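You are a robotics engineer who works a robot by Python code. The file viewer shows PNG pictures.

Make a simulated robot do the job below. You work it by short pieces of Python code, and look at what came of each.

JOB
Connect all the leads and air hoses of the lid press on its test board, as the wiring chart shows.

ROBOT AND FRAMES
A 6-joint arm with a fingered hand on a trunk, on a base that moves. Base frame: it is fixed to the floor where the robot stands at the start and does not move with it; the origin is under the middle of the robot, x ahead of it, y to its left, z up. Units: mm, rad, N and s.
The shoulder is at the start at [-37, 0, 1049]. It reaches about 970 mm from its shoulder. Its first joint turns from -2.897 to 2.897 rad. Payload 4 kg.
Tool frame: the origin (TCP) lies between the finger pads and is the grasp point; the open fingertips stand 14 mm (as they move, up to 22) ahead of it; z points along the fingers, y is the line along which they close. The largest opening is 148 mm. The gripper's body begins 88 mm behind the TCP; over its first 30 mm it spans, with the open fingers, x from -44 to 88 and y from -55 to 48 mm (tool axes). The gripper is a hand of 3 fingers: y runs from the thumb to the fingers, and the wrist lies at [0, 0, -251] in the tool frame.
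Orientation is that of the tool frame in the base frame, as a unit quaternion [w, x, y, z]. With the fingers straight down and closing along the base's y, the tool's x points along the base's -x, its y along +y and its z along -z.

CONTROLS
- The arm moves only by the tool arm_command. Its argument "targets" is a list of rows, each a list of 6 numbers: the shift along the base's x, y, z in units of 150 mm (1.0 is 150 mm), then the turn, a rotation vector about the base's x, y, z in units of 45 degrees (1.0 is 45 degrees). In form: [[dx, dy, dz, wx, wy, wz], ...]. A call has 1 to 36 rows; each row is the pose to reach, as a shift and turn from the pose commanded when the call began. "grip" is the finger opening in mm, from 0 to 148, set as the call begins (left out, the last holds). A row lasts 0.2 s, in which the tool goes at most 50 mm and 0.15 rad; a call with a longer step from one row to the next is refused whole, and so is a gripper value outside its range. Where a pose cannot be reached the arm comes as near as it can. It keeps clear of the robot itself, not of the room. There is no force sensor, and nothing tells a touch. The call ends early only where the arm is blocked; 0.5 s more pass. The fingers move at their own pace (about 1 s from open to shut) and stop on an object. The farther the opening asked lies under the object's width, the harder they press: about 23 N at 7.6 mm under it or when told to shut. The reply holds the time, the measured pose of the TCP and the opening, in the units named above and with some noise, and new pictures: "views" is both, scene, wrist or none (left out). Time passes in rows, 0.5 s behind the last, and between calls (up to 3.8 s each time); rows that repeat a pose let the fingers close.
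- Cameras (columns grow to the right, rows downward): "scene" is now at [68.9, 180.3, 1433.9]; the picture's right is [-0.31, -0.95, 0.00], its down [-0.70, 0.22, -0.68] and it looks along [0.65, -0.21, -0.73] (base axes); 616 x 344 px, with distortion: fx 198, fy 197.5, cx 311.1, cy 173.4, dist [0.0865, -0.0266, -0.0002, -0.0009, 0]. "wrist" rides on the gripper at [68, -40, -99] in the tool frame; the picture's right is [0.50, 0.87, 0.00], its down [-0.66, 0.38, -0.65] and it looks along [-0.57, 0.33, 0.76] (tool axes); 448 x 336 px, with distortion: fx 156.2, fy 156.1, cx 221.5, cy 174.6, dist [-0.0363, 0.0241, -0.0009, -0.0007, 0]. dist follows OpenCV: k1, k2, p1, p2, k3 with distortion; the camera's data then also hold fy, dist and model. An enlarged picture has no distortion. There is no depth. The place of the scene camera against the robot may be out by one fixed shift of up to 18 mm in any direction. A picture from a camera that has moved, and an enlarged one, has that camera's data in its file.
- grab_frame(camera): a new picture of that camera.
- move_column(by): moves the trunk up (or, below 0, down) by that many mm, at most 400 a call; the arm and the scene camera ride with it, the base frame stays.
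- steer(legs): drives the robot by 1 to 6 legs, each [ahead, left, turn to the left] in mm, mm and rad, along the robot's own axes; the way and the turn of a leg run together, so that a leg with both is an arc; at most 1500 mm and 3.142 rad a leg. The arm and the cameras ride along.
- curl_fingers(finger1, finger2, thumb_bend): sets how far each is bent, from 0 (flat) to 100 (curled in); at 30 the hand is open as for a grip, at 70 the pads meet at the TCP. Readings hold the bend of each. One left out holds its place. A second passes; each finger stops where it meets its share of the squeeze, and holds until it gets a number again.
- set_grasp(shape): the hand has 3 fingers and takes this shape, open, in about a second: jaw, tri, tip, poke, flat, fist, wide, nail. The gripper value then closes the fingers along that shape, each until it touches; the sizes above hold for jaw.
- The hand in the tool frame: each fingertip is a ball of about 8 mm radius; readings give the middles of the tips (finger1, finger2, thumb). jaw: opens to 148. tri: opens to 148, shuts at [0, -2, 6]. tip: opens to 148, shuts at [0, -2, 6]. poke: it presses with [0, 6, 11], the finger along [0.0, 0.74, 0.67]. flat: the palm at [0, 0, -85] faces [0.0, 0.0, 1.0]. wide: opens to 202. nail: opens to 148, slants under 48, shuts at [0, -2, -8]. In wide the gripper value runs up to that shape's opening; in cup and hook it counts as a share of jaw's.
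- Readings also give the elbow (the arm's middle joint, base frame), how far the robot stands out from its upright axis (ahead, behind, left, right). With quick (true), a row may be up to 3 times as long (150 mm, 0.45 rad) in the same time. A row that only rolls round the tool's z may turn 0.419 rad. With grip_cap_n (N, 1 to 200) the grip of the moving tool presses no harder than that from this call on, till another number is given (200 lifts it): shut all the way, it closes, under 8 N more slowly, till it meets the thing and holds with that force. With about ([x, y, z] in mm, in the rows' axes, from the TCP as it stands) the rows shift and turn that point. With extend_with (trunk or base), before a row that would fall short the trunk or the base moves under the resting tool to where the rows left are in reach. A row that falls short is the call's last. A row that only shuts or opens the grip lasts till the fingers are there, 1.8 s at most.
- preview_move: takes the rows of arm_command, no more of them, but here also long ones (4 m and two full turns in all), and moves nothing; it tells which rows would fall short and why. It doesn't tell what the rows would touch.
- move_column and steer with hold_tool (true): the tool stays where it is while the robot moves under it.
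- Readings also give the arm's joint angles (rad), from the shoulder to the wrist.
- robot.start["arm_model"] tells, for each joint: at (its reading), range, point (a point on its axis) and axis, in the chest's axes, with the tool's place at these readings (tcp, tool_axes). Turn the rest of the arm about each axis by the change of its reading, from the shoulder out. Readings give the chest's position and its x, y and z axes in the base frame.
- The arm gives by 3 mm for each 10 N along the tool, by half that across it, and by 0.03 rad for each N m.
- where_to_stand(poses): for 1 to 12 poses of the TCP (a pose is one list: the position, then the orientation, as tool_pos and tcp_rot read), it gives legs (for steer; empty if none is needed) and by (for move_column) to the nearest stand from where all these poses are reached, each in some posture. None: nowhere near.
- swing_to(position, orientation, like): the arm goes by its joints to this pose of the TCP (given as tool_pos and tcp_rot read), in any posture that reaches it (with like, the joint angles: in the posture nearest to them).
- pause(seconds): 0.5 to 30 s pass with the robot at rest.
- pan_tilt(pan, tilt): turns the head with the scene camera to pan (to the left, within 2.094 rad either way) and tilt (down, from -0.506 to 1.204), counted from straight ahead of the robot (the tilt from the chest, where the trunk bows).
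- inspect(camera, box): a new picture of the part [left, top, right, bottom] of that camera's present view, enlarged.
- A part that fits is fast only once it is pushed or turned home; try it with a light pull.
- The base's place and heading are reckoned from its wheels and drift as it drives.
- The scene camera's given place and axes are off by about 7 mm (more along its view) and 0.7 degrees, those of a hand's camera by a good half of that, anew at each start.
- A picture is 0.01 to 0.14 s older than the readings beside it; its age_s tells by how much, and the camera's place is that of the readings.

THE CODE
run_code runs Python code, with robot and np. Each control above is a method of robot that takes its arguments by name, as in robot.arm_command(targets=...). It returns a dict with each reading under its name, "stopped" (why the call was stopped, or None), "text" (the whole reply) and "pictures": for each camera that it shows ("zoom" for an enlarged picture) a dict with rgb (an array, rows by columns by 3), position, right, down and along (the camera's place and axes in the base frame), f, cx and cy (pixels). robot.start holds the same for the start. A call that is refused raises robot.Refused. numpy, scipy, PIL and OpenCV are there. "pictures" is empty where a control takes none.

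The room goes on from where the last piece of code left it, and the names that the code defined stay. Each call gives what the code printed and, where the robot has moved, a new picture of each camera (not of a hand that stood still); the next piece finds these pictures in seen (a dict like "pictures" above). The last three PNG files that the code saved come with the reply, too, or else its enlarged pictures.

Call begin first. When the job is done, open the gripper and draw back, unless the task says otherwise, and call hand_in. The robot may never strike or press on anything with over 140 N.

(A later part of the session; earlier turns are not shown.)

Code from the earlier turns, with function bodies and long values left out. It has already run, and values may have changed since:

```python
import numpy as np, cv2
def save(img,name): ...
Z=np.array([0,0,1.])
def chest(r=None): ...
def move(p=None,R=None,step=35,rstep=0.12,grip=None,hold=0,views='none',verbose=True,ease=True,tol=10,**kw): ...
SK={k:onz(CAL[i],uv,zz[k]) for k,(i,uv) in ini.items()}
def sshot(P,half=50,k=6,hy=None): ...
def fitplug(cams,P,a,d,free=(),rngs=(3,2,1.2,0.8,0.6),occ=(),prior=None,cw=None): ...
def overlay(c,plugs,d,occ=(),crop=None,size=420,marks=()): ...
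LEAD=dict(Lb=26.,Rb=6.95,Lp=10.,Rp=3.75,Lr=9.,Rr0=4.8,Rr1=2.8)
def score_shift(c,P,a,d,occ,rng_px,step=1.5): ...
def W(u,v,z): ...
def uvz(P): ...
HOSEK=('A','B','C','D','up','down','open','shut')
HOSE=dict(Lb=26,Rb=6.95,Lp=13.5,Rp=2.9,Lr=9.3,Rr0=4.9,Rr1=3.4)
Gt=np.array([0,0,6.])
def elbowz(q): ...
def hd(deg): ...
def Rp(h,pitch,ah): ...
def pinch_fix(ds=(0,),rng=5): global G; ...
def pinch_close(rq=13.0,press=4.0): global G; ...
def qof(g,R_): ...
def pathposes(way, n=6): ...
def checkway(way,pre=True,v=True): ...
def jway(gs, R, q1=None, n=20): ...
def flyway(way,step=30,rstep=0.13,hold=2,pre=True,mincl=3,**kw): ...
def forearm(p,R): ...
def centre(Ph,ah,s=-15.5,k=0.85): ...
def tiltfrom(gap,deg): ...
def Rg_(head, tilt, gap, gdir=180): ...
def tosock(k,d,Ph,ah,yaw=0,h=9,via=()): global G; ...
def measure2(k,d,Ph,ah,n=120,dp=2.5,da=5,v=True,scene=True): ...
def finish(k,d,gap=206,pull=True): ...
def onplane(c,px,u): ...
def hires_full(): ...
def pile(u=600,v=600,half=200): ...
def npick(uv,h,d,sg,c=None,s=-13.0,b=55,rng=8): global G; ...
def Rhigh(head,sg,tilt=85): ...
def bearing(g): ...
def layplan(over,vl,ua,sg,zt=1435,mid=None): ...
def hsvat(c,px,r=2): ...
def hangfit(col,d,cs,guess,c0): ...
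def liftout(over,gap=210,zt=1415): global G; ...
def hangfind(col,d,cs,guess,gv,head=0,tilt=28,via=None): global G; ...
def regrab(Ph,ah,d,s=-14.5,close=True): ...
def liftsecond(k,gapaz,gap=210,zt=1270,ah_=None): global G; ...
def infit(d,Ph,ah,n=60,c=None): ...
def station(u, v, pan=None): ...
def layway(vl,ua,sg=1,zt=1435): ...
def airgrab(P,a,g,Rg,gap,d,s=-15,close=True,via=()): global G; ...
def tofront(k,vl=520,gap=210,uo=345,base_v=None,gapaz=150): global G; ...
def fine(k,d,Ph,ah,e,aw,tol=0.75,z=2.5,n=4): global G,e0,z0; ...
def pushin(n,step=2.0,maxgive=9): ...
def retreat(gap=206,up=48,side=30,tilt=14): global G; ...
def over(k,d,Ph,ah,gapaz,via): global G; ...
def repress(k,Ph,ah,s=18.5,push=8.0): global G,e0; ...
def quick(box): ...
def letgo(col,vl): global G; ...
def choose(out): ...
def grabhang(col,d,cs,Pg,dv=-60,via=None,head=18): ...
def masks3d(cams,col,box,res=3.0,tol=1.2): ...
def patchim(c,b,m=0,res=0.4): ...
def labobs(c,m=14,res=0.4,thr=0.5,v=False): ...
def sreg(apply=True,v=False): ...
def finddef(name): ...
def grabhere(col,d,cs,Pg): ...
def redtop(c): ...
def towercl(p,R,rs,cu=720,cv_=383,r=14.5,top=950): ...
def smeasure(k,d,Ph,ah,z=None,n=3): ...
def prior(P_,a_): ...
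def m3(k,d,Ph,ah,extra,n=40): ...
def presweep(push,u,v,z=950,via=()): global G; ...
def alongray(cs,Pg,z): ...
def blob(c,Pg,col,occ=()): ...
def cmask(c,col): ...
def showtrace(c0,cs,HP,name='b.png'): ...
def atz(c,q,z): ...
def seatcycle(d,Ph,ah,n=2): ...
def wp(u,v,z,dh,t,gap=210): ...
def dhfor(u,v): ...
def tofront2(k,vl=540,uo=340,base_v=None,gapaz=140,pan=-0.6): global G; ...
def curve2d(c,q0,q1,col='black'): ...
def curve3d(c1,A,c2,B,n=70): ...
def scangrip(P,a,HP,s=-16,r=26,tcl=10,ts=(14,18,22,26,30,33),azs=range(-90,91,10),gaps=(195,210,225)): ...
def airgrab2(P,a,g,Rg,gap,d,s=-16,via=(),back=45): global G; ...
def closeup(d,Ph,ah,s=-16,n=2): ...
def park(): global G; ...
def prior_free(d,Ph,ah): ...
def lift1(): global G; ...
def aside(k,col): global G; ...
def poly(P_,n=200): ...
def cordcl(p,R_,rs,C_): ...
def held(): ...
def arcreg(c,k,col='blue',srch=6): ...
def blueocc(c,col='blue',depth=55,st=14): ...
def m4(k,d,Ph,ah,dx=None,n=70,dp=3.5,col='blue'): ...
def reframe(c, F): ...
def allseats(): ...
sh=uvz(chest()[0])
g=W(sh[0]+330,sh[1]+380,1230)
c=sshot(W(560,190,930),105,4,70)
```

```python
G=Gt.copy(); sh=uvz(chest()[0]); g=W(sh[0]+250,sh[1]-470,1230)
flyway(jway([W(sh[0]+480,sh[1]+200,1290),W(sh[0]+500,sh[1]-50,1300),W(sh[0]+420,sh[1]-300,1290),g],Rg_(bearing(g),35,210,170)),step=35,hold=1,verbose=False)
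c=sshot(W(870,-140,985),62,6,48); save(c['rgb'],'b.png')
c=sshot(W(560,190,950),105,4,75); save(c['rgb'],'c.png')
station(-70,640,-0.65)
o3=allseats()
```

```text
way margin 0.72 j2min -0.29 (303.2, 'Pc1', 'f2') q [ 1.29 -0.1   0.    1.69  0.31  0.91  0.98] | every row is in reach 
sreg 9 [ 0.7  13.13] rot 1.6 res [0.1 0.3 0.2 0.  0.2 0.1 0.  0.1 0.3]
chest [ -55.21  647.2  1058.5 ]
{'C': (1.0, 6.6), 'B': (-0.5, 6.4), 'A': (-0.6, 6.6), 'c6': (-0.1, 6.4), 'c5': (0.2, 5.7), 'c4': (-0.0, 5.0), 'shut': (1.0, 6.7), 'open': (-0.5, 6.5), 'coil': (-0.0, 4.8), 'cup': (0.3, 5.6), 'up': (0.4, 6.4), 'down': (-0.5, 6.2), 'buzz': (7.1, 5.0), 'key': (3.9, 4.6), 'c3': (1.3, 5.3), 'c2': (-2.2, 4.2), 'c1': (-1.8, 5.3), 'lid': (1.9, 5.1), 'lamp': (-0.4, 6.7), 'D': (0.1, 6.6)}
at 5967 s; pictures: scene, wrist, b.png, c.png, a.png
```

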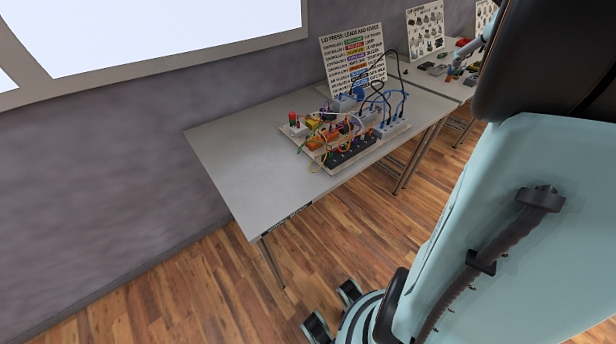

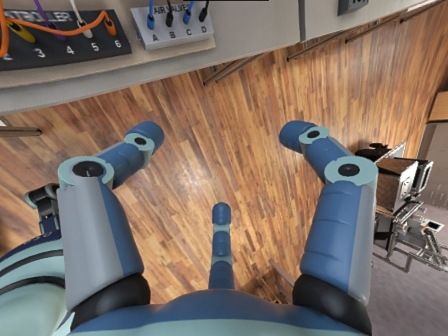

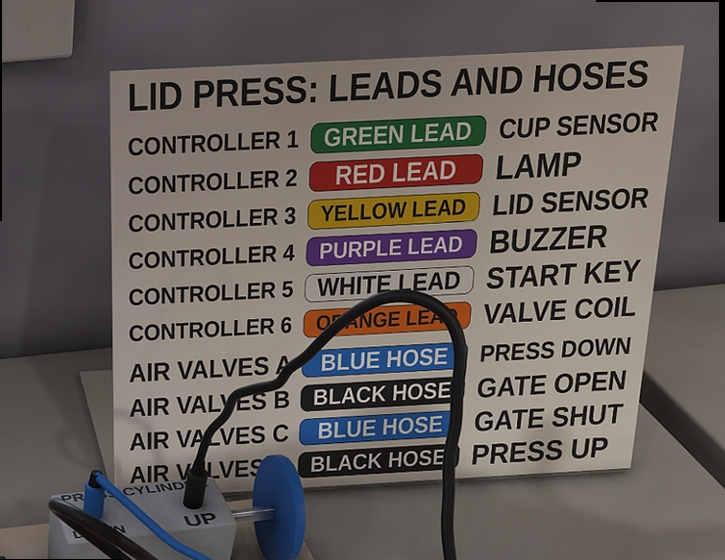

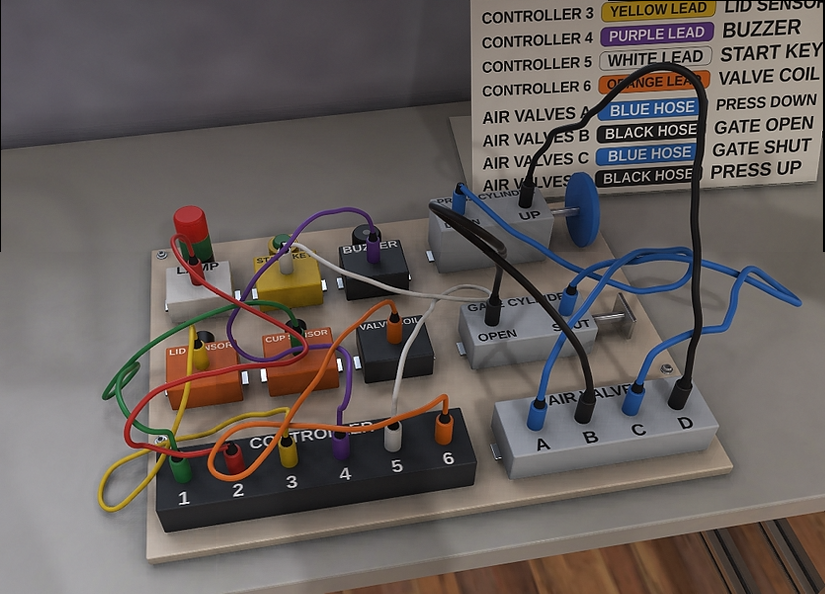

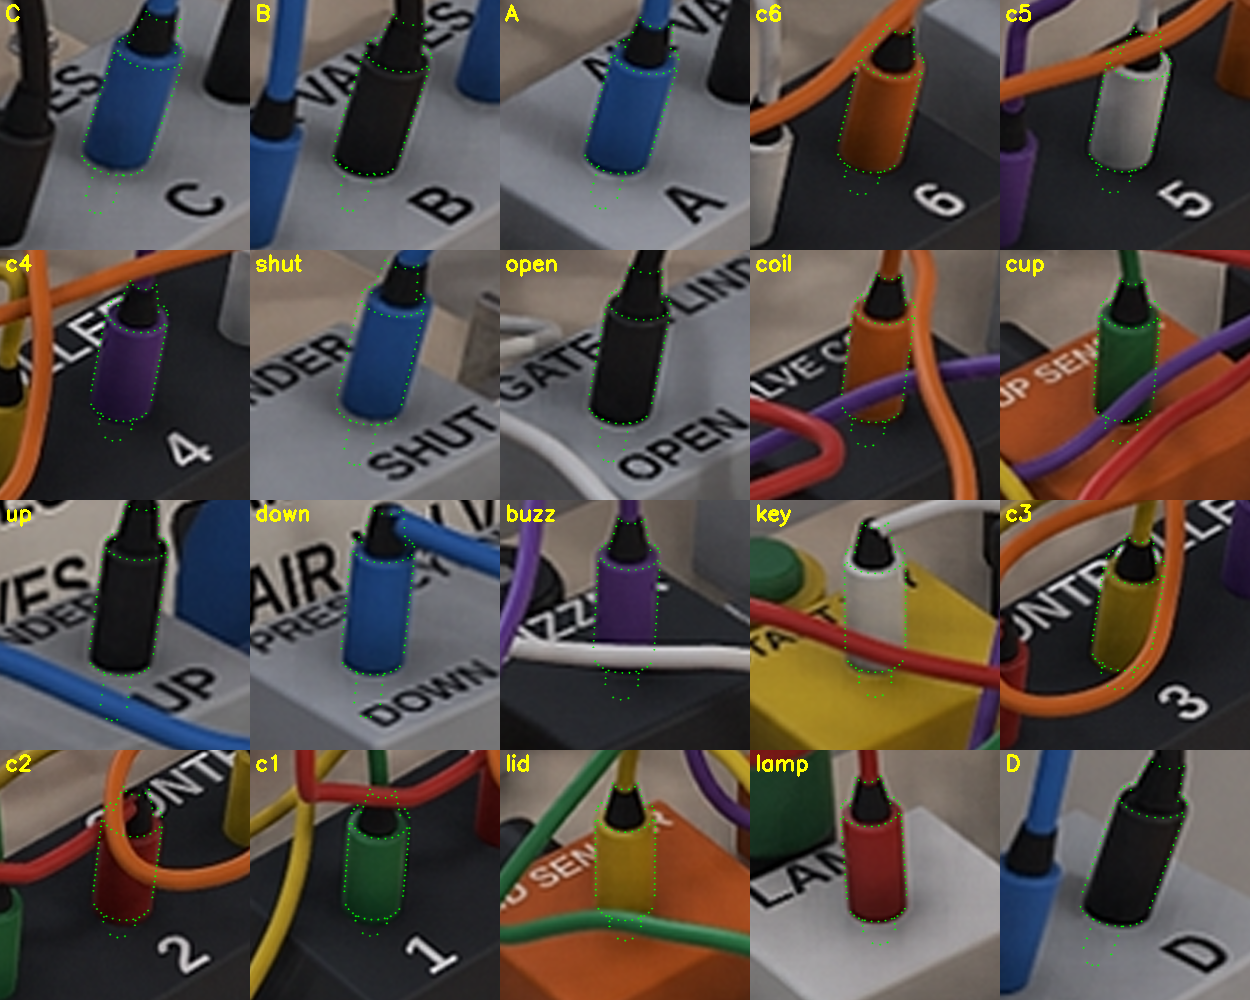

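Request:
hand_in()

```text
Handed in.
```

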